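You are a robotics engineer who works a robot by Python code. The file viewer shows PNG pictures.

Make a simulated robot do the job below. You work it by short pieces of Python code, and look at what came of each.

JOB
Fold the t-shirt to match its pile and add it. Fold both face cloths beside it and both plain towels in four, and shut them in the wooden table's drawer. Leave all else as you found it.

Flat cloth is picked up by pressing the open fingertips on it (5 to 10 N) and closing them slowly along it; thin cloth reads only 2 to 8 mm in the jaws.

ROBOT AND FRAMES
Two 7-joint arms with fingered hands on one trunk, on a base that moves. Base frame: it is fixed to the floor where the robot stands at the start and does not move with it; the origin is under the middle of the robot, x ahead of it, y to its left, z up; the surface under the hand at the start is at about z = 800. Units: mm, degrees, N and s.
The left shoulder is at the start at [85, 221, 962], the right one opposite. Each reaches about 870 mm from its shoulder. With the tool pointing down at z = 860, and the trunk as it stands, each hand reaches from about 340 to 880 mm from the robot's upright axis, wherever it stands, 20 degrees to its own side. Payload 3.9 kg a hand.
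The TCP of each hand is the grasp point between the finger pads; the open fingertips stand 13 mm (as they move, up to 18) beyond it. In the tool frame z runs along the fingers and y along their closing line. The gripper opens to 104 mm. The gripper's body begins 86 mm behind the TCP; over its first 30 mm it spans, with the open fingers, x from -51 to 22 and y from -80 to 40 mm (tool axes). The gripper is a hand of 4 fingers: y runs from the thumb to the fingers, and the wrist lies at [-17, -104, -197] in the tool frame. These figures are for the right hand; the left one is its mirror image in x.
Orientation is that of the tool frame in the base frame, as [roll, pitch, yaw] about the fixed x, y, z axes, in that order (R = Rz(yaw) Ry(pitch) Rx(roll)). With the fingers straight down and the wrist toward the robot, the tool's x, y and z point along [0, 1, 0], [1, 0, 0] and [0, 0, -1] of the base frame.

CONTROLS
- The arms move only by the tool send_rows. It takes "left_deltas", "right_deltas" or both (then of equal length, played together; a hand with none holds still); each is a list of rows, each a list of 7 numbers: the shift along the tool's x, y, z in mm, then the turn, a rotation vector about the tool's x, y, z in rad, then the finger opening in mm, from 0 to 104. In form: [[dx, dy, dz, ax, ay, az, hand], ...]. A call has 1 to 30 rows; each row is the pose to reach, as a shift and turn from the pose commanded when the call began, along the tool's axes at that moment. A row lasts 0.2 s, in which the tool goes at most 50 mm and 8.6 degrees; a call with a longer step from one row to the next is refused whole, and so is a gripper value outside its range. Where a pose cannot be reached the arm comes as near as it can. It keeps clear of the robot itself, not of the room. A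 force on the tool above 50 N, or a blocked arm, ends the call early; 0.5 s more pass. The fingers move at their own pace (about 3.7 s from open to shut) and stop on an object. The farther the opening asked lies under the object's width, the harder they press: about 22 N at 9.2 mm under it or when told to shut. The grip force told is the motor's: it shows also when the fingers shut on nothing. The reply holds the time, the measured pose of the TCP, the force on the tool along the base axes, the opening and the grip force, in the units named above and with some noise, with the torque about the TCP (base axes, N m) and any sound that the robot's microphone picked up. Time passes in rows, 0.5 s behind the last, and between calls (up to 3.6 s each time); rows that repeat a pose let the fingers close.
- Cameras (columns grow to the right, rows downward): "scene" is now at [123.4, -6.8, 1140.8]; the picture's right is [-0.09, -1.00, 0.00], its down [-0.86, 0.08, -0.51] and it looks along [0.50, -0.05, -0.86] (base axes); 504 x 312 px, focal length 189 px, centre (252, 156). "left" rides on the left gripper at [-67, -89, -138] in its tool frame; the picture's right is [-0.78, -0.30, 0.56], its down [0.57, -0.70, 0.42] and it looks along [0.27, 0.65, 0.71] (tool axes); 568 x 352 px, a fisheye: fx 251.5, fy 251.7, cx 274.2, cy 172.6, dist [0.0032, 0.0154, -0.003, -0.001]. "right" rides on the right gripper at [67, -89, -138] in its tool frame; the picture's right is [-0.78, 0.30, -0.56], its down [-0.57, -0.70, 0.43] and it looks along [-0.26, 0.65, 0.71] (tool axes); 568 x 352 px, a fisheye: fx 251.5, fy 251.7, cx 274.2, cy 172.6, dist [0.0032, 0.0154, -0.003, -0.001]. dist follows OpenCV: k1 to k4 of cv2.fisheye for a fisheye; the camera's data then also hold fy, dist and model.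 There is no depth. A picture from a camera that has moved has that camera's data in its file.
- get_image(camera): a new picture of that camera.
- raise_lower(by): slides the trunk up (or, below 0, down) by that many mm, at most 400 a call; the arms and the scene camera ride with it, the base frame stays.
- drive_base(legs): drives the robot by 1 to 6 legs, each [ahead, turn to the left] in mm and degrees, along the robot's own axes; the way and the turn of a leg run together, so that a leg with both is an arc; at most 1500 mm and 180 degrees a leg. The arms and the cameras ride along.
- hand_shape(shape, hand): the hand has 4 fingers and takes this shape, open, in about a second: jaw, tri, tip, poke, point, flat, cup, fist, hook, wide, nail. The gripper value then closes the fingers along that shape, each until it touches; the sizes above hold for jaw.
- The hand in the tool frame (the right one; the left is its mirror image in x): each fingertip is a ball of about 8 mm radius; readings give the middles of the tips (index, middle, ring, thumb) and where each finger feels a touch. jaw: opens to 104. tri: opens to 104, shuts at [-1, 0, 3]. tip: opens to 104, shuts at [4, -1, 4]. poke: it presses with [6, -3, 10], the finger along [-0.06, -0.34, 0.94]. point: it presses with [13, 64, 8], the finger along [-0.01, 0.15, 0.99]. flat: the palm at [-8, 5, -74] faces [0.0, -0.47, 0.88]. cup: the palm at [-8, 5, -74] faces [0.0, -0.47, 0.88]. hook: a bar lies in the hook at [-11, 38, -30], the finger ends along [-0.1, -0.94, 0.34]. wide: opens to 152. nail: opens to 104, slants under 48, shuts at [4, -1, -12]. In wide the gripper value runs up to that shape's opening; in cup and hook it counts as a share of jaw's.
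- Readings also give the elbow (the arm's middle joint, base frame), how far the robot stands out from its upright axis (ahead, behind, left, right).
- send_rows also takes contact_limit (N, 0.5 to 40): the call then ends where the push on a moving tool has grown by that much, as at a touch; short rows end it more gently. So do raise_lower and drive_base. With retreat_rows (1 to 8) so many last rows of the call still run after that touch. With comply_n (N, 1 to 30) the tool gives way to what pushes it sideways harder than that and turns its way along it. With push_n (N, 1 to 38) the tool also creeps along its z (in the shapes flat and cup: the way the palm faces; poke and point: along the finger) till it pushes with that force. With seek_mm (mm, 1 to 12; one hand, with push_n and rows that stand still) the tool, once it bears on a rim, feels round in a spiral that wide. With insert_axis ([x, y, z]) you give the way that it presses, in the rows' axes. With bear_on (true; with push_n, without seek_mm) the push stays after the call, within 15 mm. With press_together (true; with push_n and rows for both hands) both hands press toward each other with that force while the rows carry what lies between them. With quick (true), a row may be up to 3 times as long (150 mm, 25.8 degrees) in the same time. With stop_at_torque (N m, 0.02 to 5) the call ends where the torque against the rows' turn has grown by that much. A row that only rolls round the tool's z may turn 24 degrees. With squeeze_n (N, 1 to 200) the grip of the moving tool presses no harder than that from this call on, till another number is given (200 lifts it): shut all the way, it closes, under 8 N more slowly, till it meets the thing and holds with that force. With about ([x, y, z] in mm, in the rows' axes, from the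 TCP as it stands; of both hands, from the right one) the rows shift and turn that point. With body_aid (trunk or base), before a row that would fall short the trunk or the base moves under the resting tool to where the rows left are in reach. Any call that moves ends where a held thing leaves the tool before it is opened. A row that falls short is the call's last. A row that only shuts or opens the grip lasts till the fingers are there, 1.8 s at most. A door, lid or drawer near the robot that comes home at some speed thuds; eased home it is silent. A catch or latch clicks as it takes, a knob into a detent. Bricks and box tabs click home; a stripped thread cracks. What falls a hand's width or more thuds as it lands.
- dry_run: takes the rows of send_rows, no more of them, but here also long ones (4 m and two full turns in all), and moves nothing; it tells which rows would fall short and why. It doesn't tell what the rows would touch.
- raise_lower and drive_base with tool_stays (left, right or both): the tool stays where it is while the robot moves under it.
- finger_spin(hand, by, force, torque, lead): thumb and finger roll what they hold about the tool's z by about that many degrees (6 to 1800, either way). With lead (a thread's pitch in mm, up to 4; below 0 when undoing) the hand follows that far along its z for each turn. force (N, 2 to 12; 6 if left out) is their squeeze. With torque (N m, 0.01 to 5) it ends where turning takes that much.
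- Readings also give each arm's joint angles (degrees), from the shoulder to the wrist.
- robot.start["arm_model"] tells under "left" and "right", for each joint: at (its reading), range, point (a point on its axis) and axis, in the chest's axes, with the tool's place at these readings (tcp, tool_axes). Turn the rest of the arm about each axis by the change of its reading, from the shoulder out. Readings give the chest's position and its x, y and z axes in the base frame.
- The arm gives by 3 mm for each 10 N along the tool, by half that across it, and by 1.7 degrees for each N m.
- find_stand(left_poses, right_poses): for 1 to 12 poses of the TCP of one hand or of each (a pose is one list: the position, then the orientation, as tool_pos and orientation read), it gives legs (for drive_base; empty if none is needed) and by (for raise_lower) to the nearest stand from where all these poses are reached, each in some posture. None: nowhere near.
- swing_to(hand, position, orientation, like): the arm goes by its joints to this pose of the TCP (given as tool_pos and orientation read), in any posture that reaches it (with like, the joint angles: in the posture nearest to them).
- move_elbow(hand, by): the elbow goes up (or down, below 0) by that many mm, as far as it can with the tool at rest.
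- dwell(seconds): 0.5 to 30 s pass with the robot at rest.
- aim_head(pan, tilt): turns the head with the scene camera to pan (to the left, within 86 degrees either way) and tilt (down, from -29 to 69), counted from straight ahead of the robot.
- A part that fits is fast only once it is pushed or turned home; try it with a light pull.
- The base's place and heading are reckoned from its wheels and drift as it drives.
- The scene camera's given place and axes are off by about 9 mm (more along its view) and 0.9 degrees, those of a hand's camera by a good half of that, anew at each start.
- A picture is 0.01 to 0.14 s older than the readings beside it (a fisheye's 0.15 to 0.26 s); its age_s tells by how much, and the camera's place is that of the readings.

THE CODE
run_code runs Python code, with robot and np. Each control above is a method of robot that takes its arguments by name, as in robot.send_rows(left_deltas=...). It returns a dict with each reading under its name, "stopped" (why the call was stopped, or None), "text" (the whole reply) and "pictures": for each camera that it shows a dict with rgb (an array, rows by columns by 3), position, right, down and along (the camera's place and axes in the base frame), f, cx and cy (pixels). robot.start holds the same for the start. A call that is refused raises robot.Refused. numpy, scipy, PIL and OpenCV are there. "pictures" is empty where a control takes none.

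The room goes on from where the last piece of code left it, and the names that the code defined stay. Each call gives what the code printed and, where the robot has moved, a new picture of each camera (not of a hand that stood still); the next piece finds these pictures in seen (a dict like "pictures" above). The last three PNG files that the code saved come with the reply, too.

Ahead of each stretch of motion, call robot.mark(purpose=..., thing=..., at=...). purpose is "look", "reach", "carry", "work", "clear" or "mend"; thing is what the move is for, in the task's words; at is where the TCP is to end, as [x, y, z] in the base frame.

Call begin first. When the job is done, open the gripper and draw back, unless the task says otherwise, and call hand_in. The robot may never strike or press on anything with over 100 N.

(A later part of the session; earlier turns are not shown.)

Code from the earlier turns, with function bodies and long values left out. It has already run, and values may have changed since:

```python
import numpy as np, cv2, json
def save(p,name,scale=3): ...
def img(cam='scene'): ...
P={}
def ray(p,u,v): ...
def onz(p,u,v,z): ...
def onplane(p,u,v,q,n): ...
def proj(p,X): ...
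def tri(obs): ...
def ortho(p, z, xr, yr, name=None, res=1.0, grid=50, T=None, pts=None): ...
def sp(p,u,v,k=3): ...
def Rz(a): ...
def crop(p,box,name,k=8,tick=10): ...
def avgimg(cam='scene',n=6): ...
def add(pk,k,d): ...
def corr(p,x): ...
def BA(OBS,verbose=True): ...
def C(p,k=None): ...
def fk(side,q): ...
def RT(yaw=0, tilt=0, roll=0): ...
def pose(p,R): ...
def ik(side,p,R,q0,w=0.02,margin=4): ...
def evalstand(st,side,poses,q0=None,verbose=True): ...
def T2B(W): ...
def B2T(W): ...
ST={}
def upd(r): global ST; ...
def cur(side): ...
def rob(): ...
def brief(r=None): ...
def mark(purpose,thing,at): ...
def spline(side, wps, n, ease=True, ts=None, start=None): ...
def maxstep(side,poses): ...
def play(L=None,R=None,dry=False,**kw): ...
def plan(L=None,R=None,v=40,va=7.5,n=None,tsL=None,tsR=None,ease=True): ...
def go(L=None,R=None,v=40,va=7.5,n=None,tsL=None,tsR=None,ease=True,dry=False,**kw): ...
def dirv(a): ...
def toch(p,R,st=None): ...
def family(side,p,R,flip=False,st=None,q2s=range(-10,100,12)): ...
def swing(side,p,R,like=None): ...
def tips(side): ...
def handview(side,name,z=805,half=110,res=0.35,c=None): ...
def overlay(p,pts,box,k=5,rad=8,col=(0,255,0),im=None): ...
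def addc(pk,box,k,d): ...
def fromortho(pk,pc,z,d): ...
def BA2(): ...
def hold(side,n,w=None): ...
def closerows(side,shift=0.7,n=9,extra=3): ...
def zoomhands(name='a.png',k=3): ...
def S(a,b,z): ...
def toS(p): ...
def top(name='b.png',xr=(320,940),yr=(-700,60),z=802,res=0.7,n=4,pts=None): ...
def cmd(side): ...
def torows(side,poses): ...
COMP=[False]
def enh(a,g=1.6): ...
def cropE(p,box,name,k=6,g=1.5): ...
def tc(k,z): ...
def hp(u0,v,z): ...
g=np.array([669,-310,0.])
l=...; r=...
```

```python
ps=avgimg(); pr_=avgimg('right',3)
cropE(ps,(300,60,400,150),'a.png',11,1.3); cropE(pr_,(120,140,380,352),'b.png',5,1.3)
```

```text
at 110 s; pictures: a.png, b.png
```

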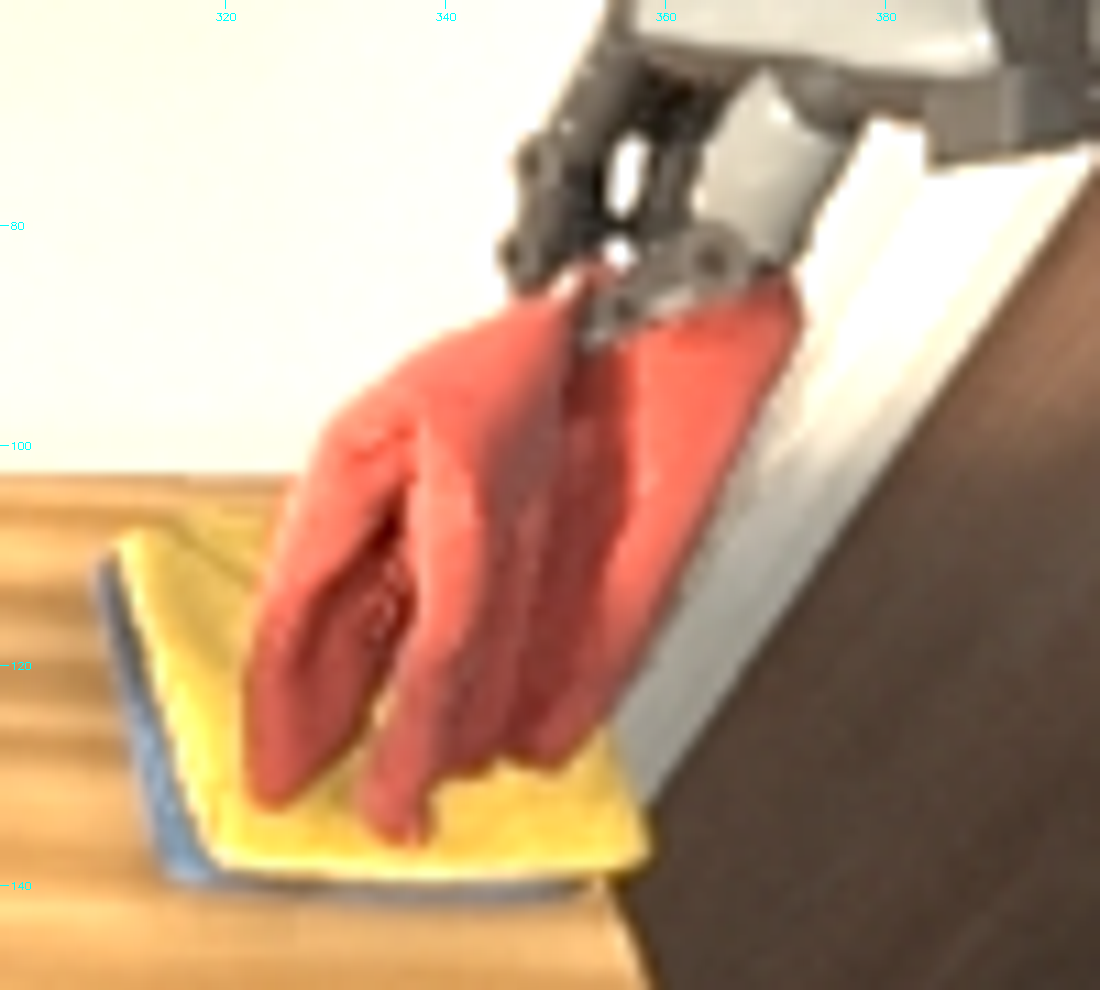

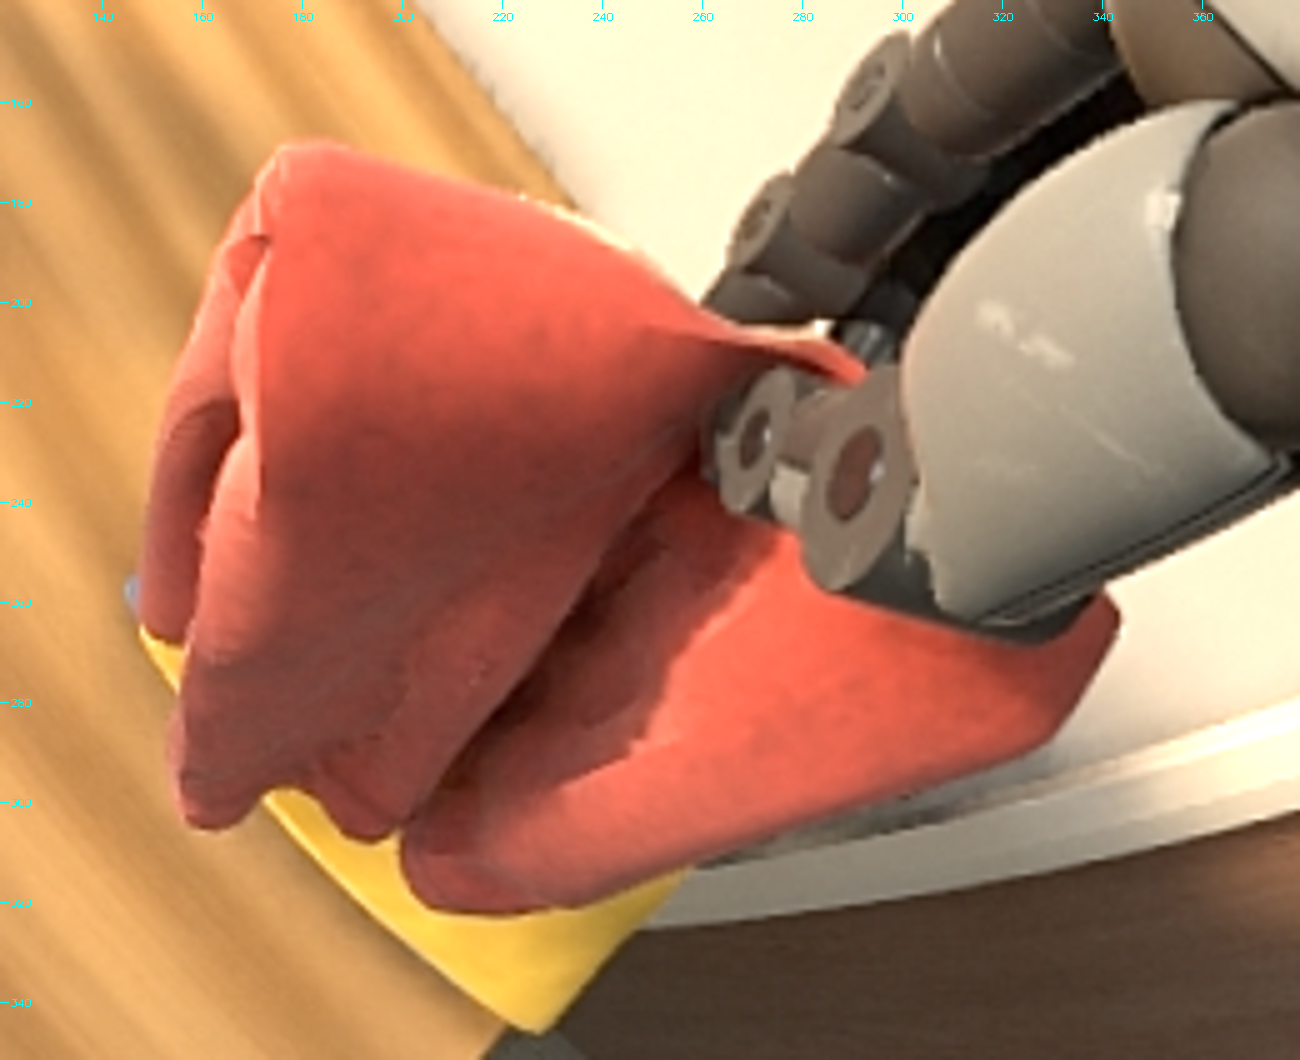

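```python
Sc=C(ps);Rc=C(pr_,'r'); p,R=cur('right')
for n,a,b in [('hem L',(335,135),(161,304)),('collar L',(324,132),(152,266)),('hem R',(349,128.5),(212,320)),('top L',(333,97),(178,172)),('top R',(371,85.5),(341,262))]:
    q,e=tri([(Sc,*a),(Rc,*b)]); print(n,B2T(q),(B2T(q)-p)@Rz(21.6),e)
S5=C(P['s5']);R5=C(P['r5'],'r');R0=C(P['r0'],'r');S3=C(P['s3'])
for n,ob in dict(yFL=[(S5,319.5,137.5),(R5,253.5,214),(R0,348.5,59),(S3,222,210.5)],yBL=[(S5,310.5,108.5),(R0,333,20),(S3,199.5,199.5)],yFR=[(S5,357.5,137.5),(R0,394,93),(S3,247,200),(Rc,228,346)]).items():
    q,e=tri(ob); print(n,B2T(q),e)
ortho(C(P['s7']),833,(650,950),(-750,-450),'a.png',T=T2B,res=0.4);
```

```text
hem L [ 671.7 -562.2  868.8] [ -44.4   17.4 -175.5] [4.0, 4.0]
collar L [ 693.3 -524.6  862.7] [ -10.5   44.4 -181.6] [1.0, 1.0]
hem R [ 701.  -617.5  876.2] [ -37.5  -44.7 -168.1] [1.5, 1.5]
top L [ 691.9 -496.6 1028.9] [ -1.5  71.  -15.4] [2.7, 2.7]
top R [ 755.6 -633.9 1031. ] [  7.2 -80.1 -13.3] [5.7, 5.7]
yFL [ 693.1 -516.9  834.4] [2.2, 2.0, 2.3, 4.4]
yBL [ 858.2 -509.8  835.2] [3.3, 3.3, 1.2]
yFR [ 702.6 -670.   831.8] [4.4, 3.6, 1.0, 2.5]
at 110 s; pictures: a.png
```

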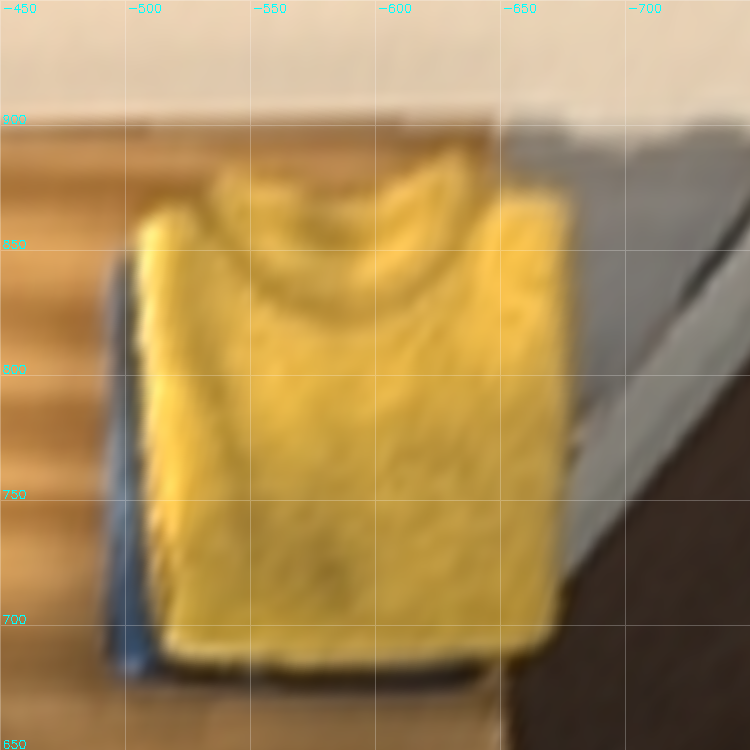

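```python
COMP[0]=False
l,r=plan(R=[([800,-582,1040],RT(6,32),0),([858,-587,1026],RT(-2,52),0)],v=24,va=5.5)
print(len(r)); play(None,r,dry=True)
evalstand(rob(),'right',[([858,-587,1026],RT(-2,52)),([770,-587,940],RT(-2,52)),([710,-587,860],RT(-2,52))],ST['right_joint angles'])
mark('carry','t-shirt',[858,-587,1026])
play(None,r); brief()
ps=avgimg(); pr_=avgimg('right',3)
cropE(ps,(290,50,390,150),'a.png',10,1.2); save(pr_,'b.png',2.5)
```

```text
12
every row is in reach
right fingertips at the last pose, as now bent (base frame): [[1015.0, -238.0, 1032.0], [1021.0, -256.0, 1032.0], [1022.0, -276.0, 1029.0], [1006.0, -250.0, 1022.0]]
r [ 858 -587 1026] err 0.0 0.0 q [ 25.  12.   9.  87.   8. -24.   2.] elb [ 316. -523.  956.]
r [ 770 -587  940] err 0.0 0.0 q [  6.   9.   6.  99.   8. -16.   1.] elb [ 216. -520.  917.]
r [ 710 -587  860] err 0.0 0.0 q [-7.  9.  3. 99.  9. -4. -0.] elb [ 151. -518.  911.]
t 113.2 stopped None rob [  82.  -250.8    1.1 1197.4]
  l [558.9   0.1 897. ] z [-0.0, 0.0, -1.0] yaw -24.7 F [0.0, 0.6, -0.1] w 34.8 g 0.0 q [20, 91, -45, 134, 46, -39, 42] elb [ 202.  260. 1195.]
  r [ 858.3 -585.7 1026. ] z [0.78, -0.02, -0.62] yaw -1.3 F [0.6, -0.3, -0.9] w 4.4 g 22.0 q [23, 23, -1, 85, -2, -21, 25] elb [ 308. -571.  965.]
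   | right joints allow a turn about the tool's z of: [30.0, -320.0]
at 114 s; pictures: scene, right, a.png, b.png
```

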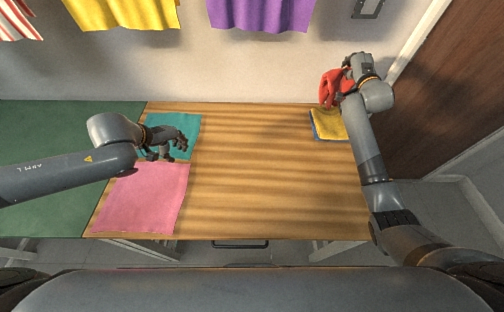

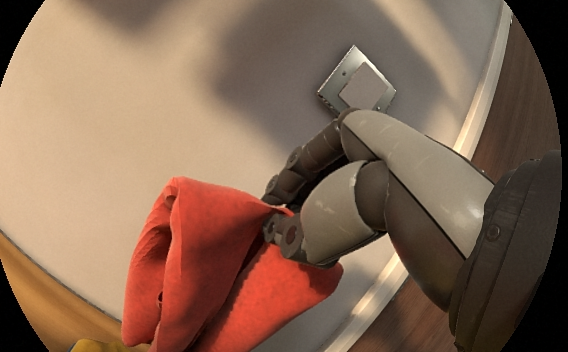

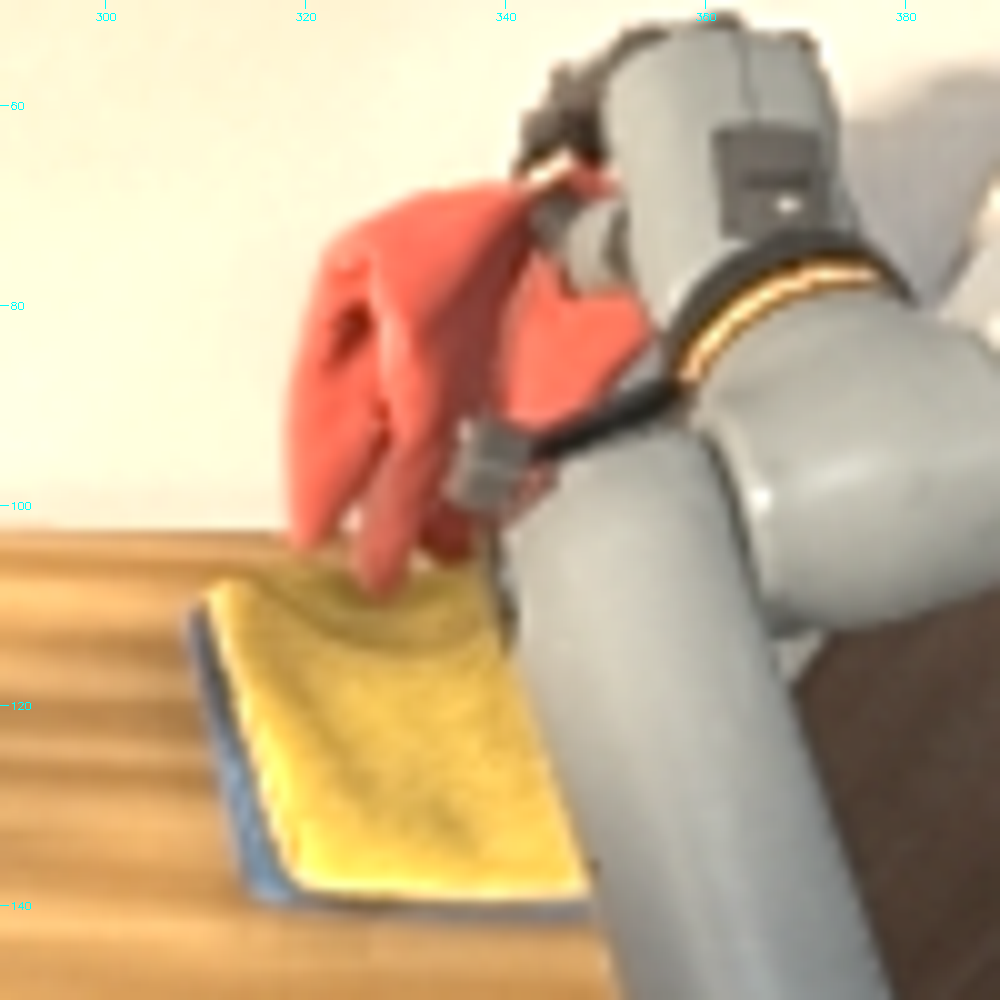

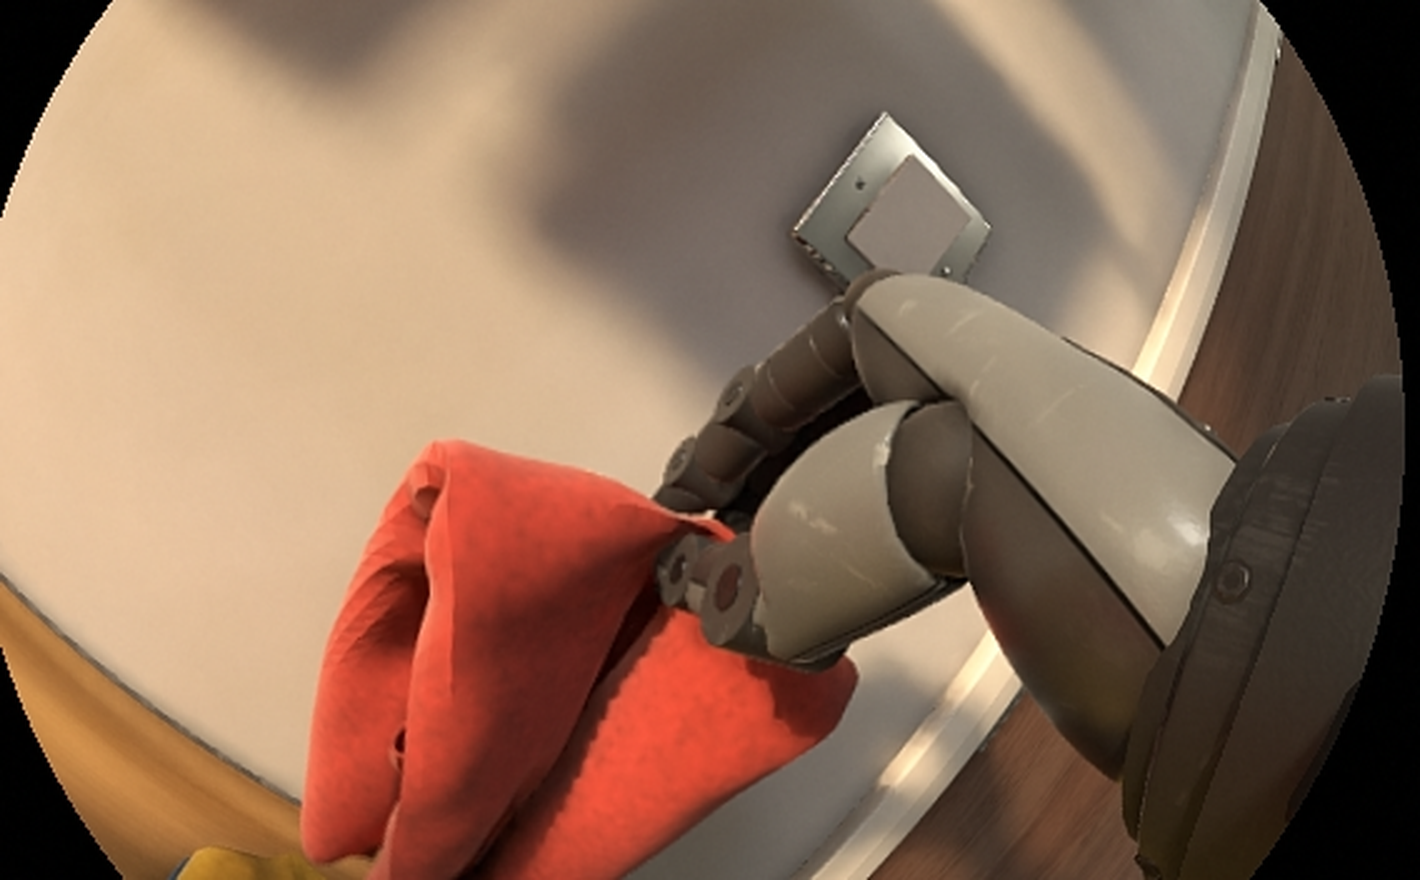

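```python
Sc=C(ps);Rc=C(pr_,'r'); p,R=cur('right')
for n,a,b in [('collar L',(320,103.5),(128,344)),('top L',(324.5,73),(176,177))]:
    q,e=tri([(Sc,*a),(Rc,*b)]); print(n,B2T(q),(B2T(q)-p),e)
for z in (845,852,860): print(z,B2T(onz(Sc,327.5,108.5,z)),B2T(onz(Sc,334,105,z)))
```

```text
collar L [ 897.7 -557.9  831.2] [  39.4   27.8 -194.8] [0.2, 0.2]
top L [ 849.8 -513.2 1013.4] [ -8.6  72.5 -12.6] [4.6, 4.6]
845 [ 848.8 -576.9  845. ] [ 872.6 -611.   845. ]
852 [ 840.6 -572.7  852. ] [ 864.2 -606.4  852. ]
860 [ 831.3 -568.   860. ] [ 854.5 -601.2  860. ]
at 114 s; pictures: none, as the robot has not moved
```

```python
mark('carry','t-shirt',[790,-586,942])
go(R=[([888,-586,1028],RT(-2,52),0),([880,-586,1002],RT(-2,52),0),([835,-586,972],RT(-2,52),0),([790,-586,942],RT(-2,52),0)],v=14); brief()
ps=avgimg(); pr_=avgimg('right',3)
cropE(ps,(290,50,390,150),'a.png',10,1.2); save(pr_,'b.png',2.5)
```

```text
t 118.5 stopped None rob [  82.  -250.8    1.1 1197.4]
  l [558.8  -0.1 897.2] z [-0.0, 0.0, -1.0] yaw -24.7 F [0.0, 0.6, -0.1] w 34.8 g 0.0 q [20, 91, -45, 134, 46, -39, 42] elb [ 202.  260. 1195.]
  r [ 790.  -586.4  941.5] z [0.79, -0.03, -0.61] yaw -2.2 F [1.0, -0.2, -0.9] w 4.4 g 22.1 q [8, 15, 2, 92, -8, -12, 23] elb [ 232. -545.  925.]
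   | right joints allow a turn about the tool's z of: [20.0, -310.0]
at 119 s; pictures: scene, right, a.png, b.png
```

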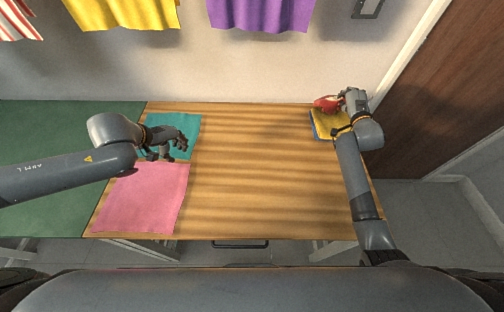

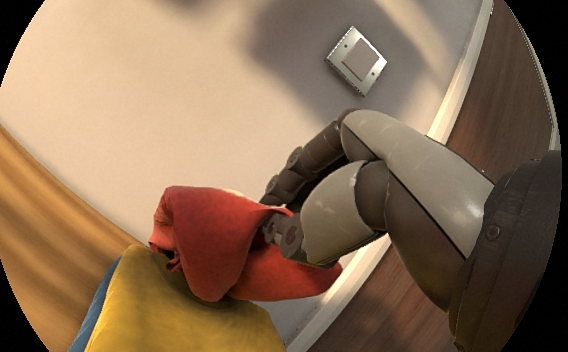

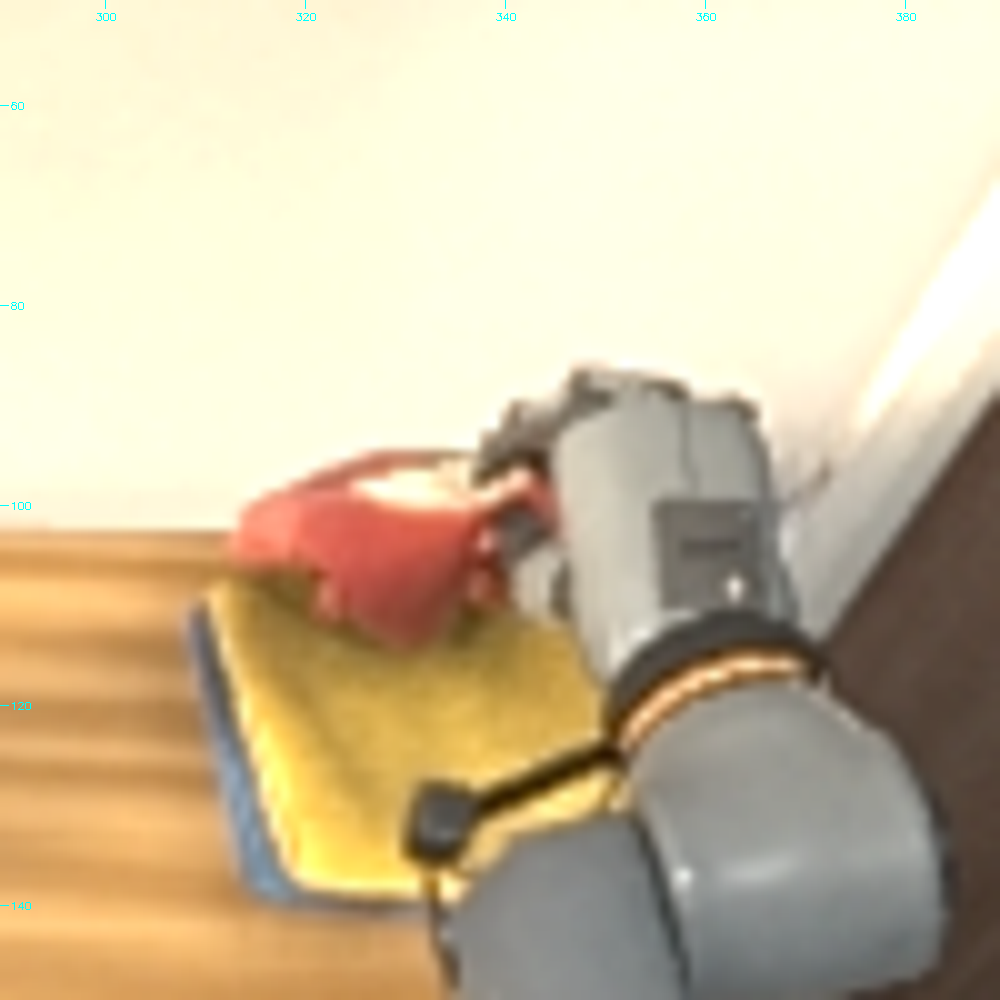

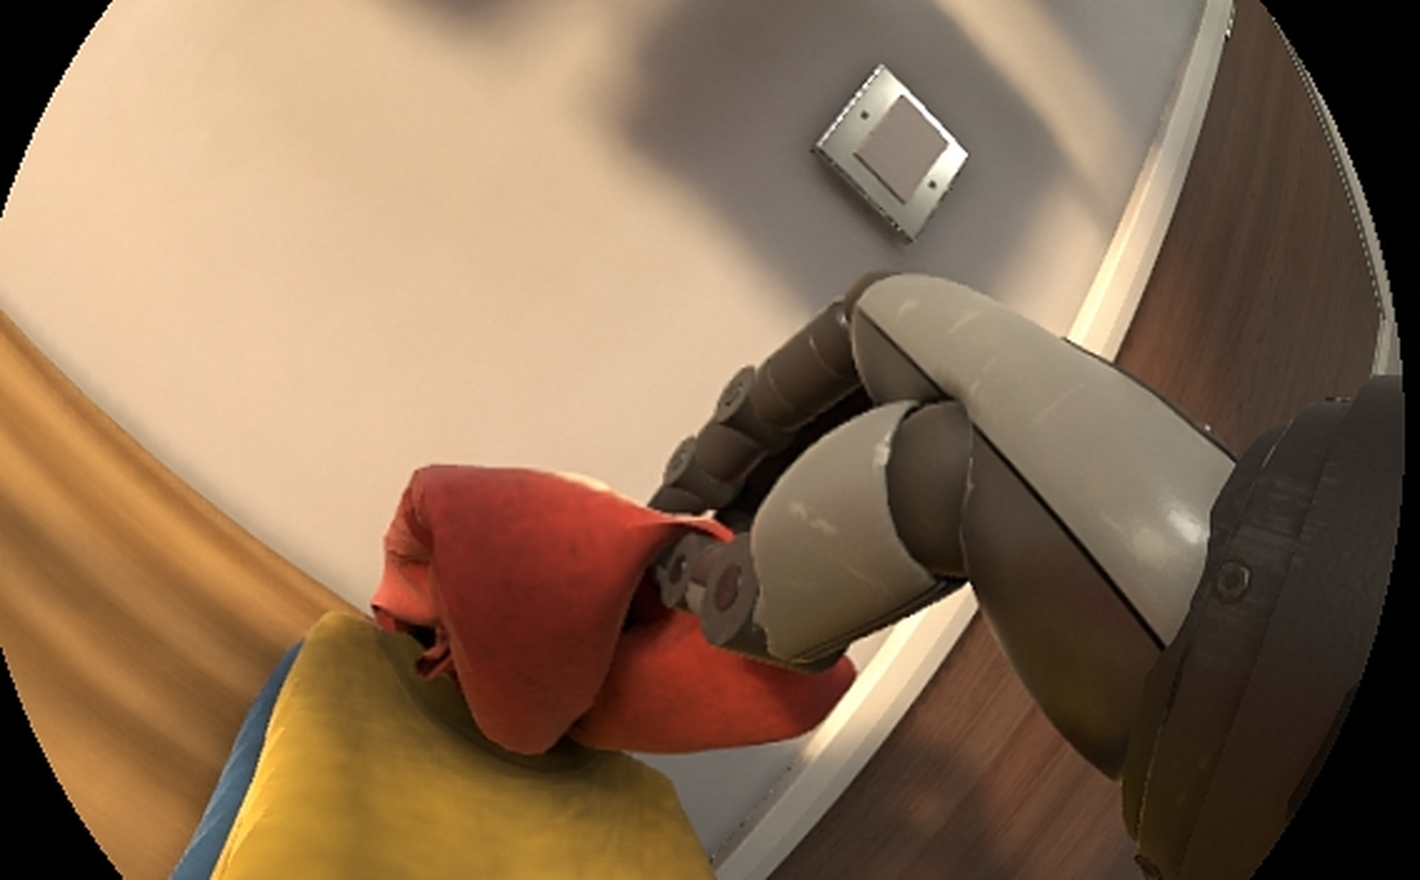

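```python
mark('carry','t-shirt',[700,-586,858])
l,r=plan(R=[([740,-586,902],RT(-2,52),0),([700,-586,858],RT(-2,52),0)],v=15)
play(None,r,dry=True); play(None,r); brief()
ps=avgimg(); pr_=avgimg('right',3)
cropE(ps,(290,70,390,160),'a.png',10,1.2); save(pr_,'b.png',2.5)
ortho(C(ps),850,(650,950),(-750,-450),'c.png',T=T2B,res=0.4);
```

```text
every row is in reach
right fingertips at the last pose, as now bent (base frame): [[868.0, -293.0, 864.0], [874.0, -311.0, 864.0], [874.0, -331.0, 861.0], [859.0, -305.0, 855.0]]
t 121.3 stopped None rob [  82.  -250.8    1.1 1197.4]
  l [558.7   0.1 897.1] z [-0.0, 0.0, -1.0] yaw -24.7 F [0.1, 0.6, -0.1] w 34.8 g 0.0 q [20, 91, -45, 134, 46, -39, 42] elb [ 202.  260. 1195.]
  r [ 700.4 -585.5  858.3] z [0.79, -0.03, -0.61] yaw -2.1 F [1.7, 0.3, 1.4] w 4.4 g 21.7 q [-8, 9, 2, 97, -11, 0, 20] elb [ 142. -519.  911.]
   | right joints allow a turn about the tool's z of: [10.0, -310.0]
at 121 s; pictures: scene, right, a.png, b.png, c.png
```

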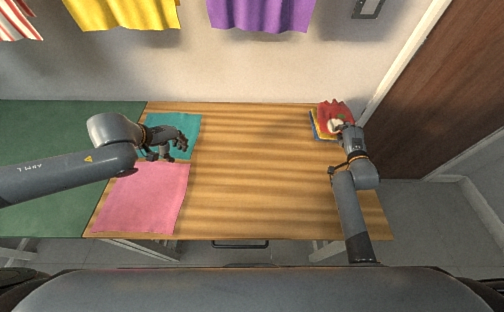

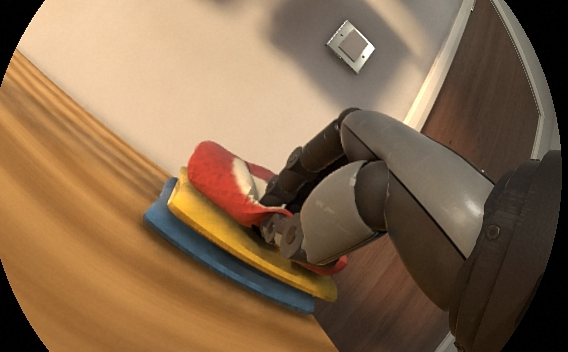

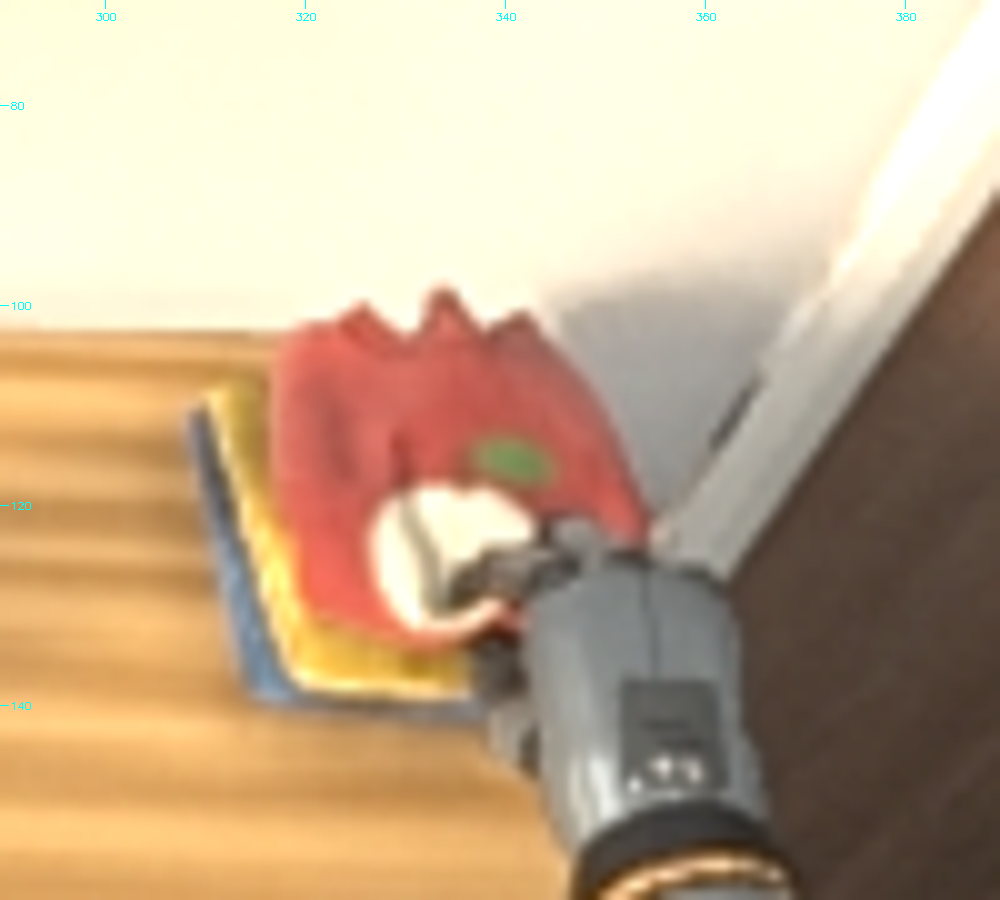

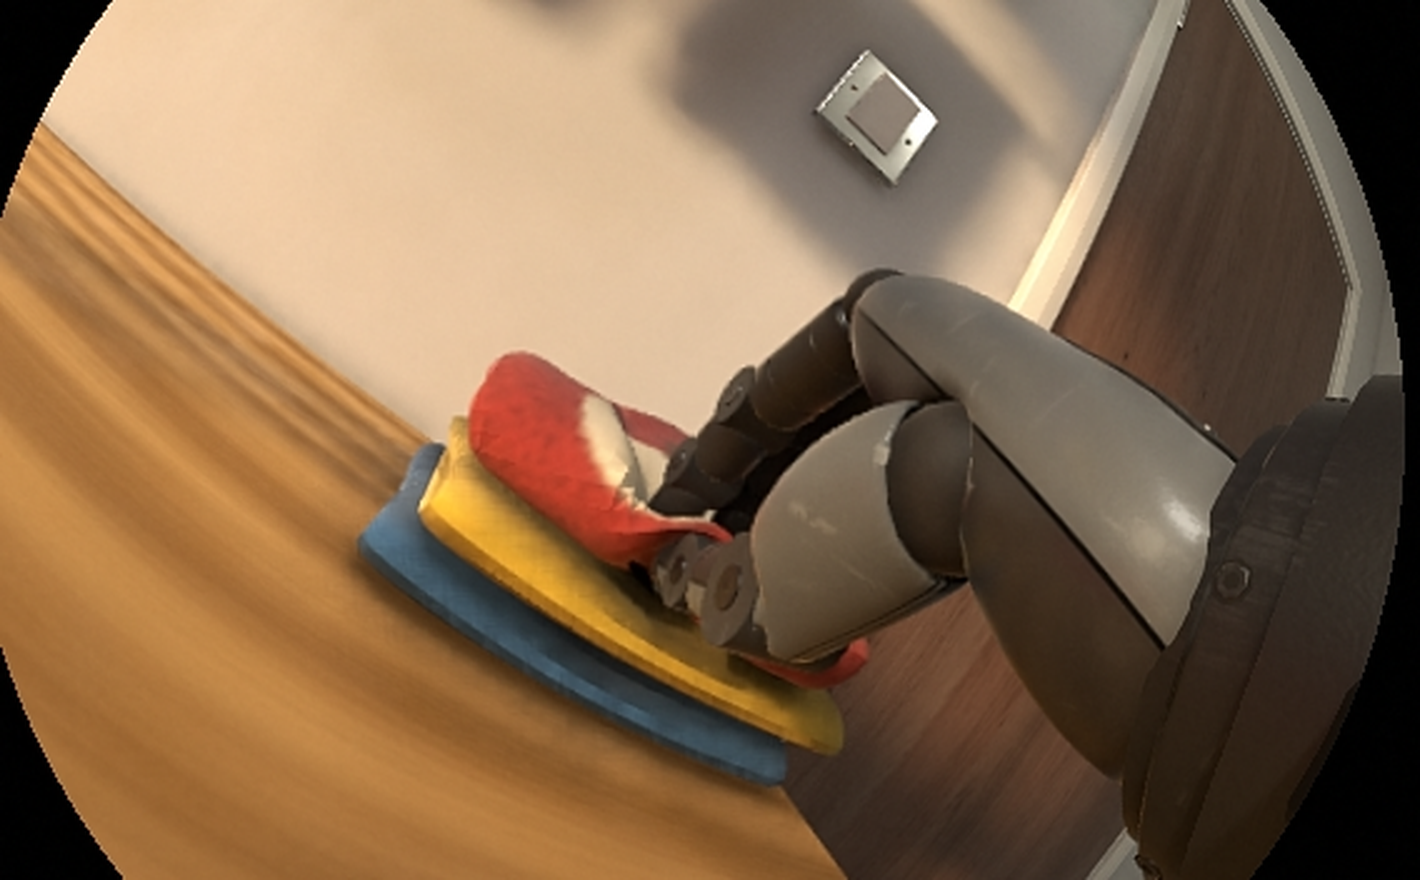

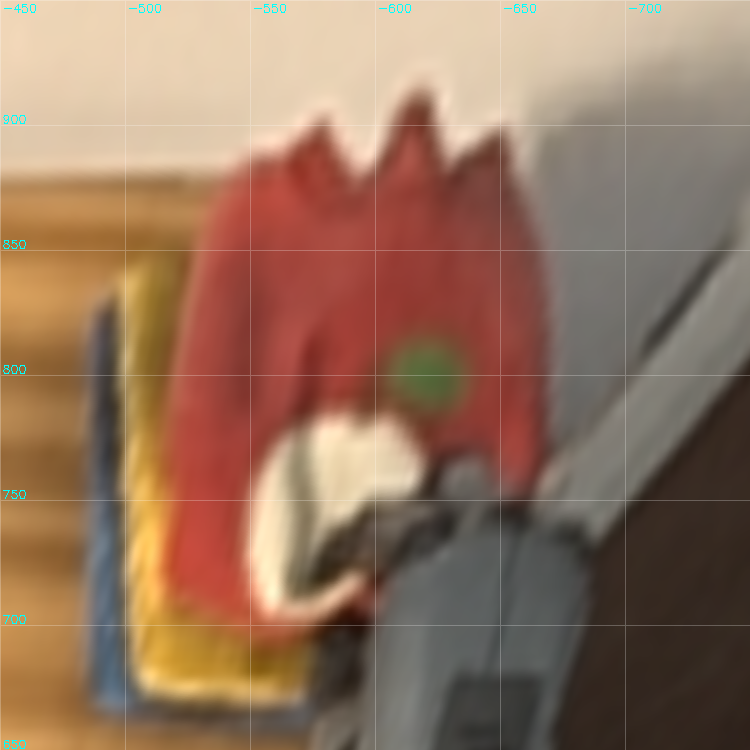

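```python
mark('carry','t-shirt',[688,-587,858])
go(R=[([688,-587,858],RT(-2,50),0)],n=2)
mark('clear','t-shirt',[655,-587,866])
go(R=[([686,-587,862],RT(-2,50),16),([655,-587,866],RT(-2,46),22)],n=7,tsR=[.5,1],ease=False)
mark('mend','t-shirt',[780,-600,925])
go(R=[([660,-590,905],RT(10,30),22),([720,-600,930],RT(40,10),22),([790,-615,930],RT(70,0),22)],v=30); brief()
ps=avgimg(); pr_=avgimg('right',3)
cropE(ps,(290,70,390,160),'a.png',10,1.2); save(pr_,'b.png',2.5)
ortho(C(pr_,'r'),850,(650,950),(-750,-450),'c.png',T=T2B,res=0.4);
```

```text
t 128.0 stopped None rob [  82.  -250.8    1.1 1202. ]
  l [558.7  -0.4 897. ] z [-0.0, 0.0, -1.0] yaw -24.7 F [-0.2, 0.1, 0.1] w 34.8 g 0.0 q [19, 90, -46, 134, 46, -39, 42] elb [ 202.  260. 1196.]
  r [ 785.8 -614.1  930.2] z [0.01, 0.0, -1.0] yaw 69.0 F [-0.1, -0.7, -0.4] w 21.1 g 0.2 q [68, 41, -30, 23, 90, -84, -80] elb [ 439. -586. 1171.]
   | right hand out of reach, approached as far as the arm can: row 16 (row 16: the arm is stretched; short by 4.0 mm and 1.0 degrees)
   | right joints allow a turn about the tool's z of: [0.0, 0.0]
at 128 s; pictures: scene, right, a.png, b.png, c.png
```

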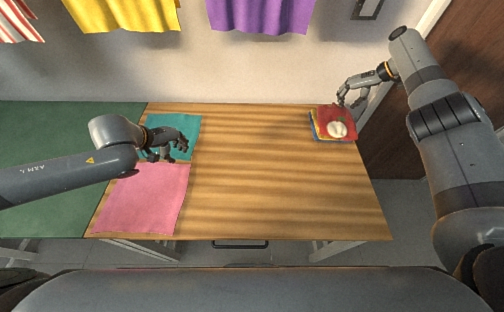

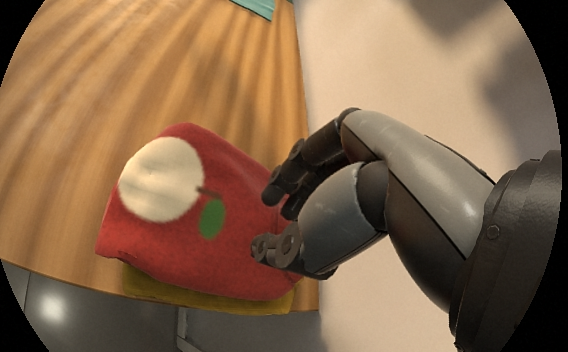

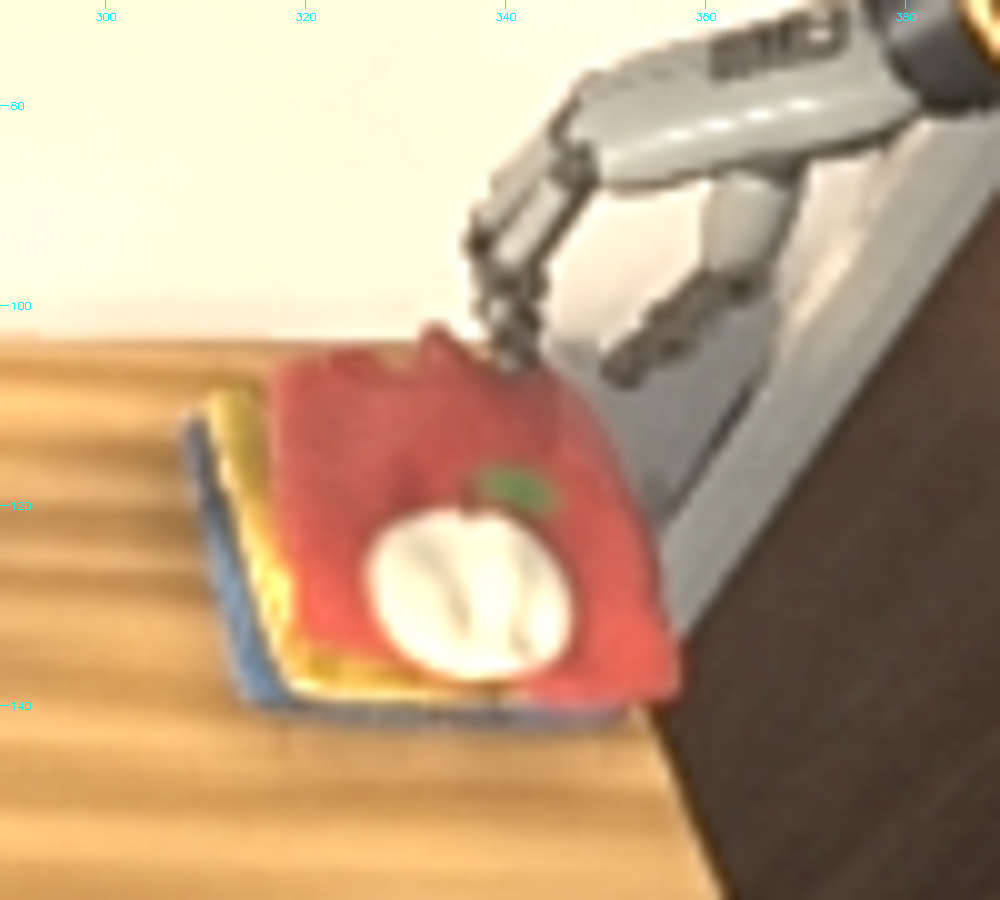

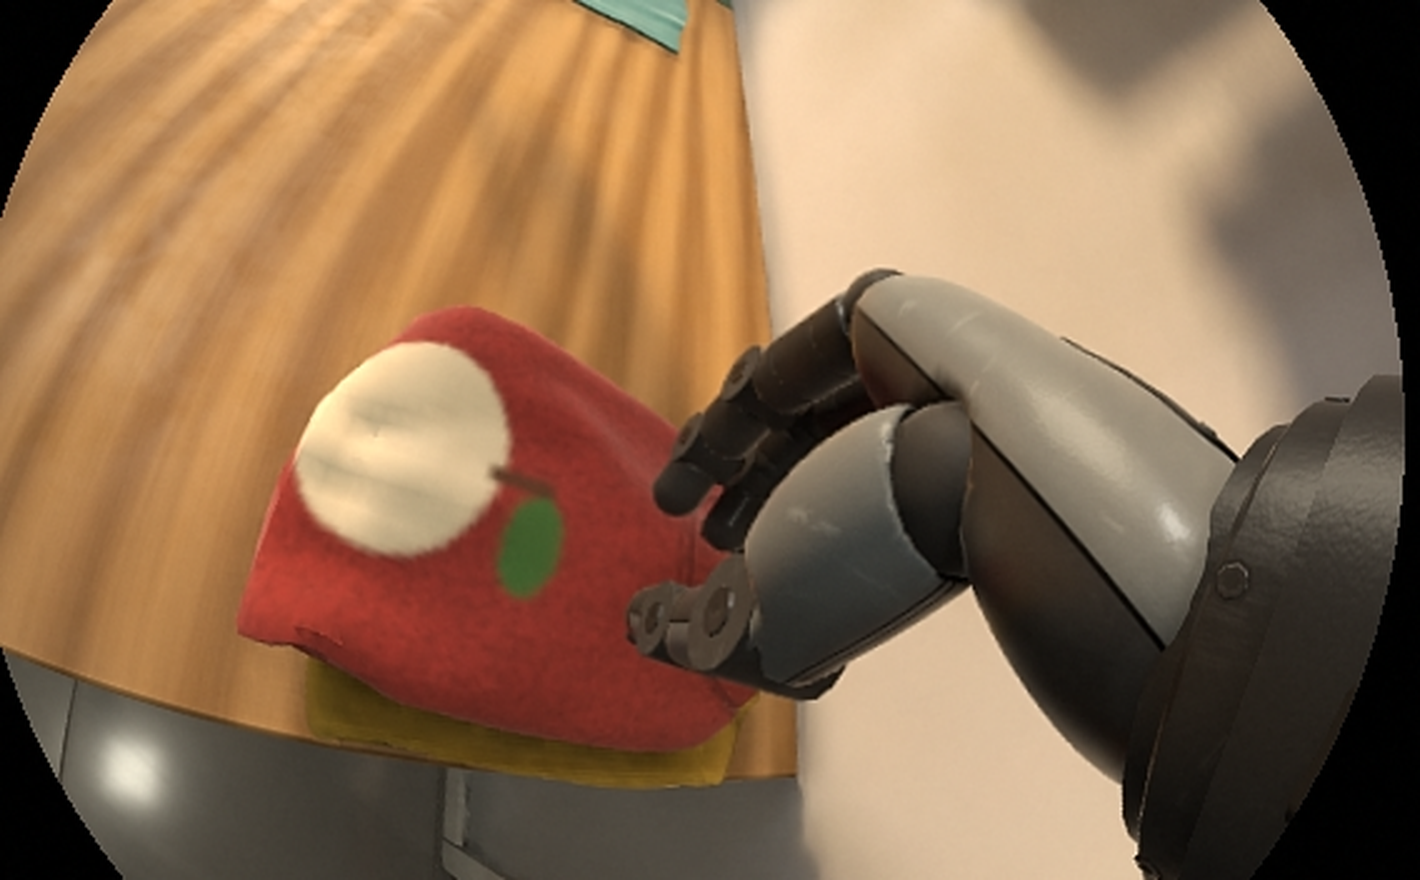

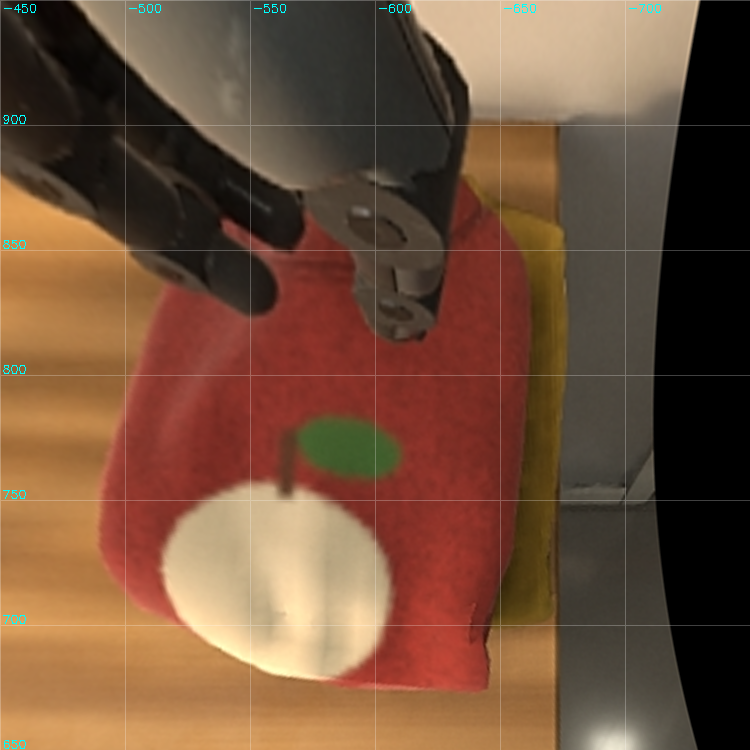

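```python
Sc=C(ps);Rc=C(pr_,'r')
for n,a,b in [('leaf',(341,118),(212,219)),('stem base',(336.3,120.5),(198,188.5)),('apple c',(336.4,128.5),(161,179)),('FR corner',(357.3,138.7),(96,254)),('FL corner',(320,133),(186,123)),('apple front',(338,137.5),(118,183))]:
    q,e=tri([(Sc,*a),(Rc,*b)]); print(n,B2T(q),e)
pl_=avgimg('left',3); save(pl_,'a.png',2.5)
```

```text
leaf [ 760.7 -601.8  878.8] [0.6, 0.6]
stem base [ 745.  -578.9  879.7] [0.5, 0.5]
apple c [ 713.6 -575.4  868.5] [1.2, 1.2]
FR corner [ 674.6 -648.3  856.4] [3.0, 3.0]
FL corner [ 714.  -509.9  857.1] [13.6, 13.6]
apple front [ 679.9 -581.4  851.7] [1.2, 1.2]
at 128 s; pictures: a.png
```

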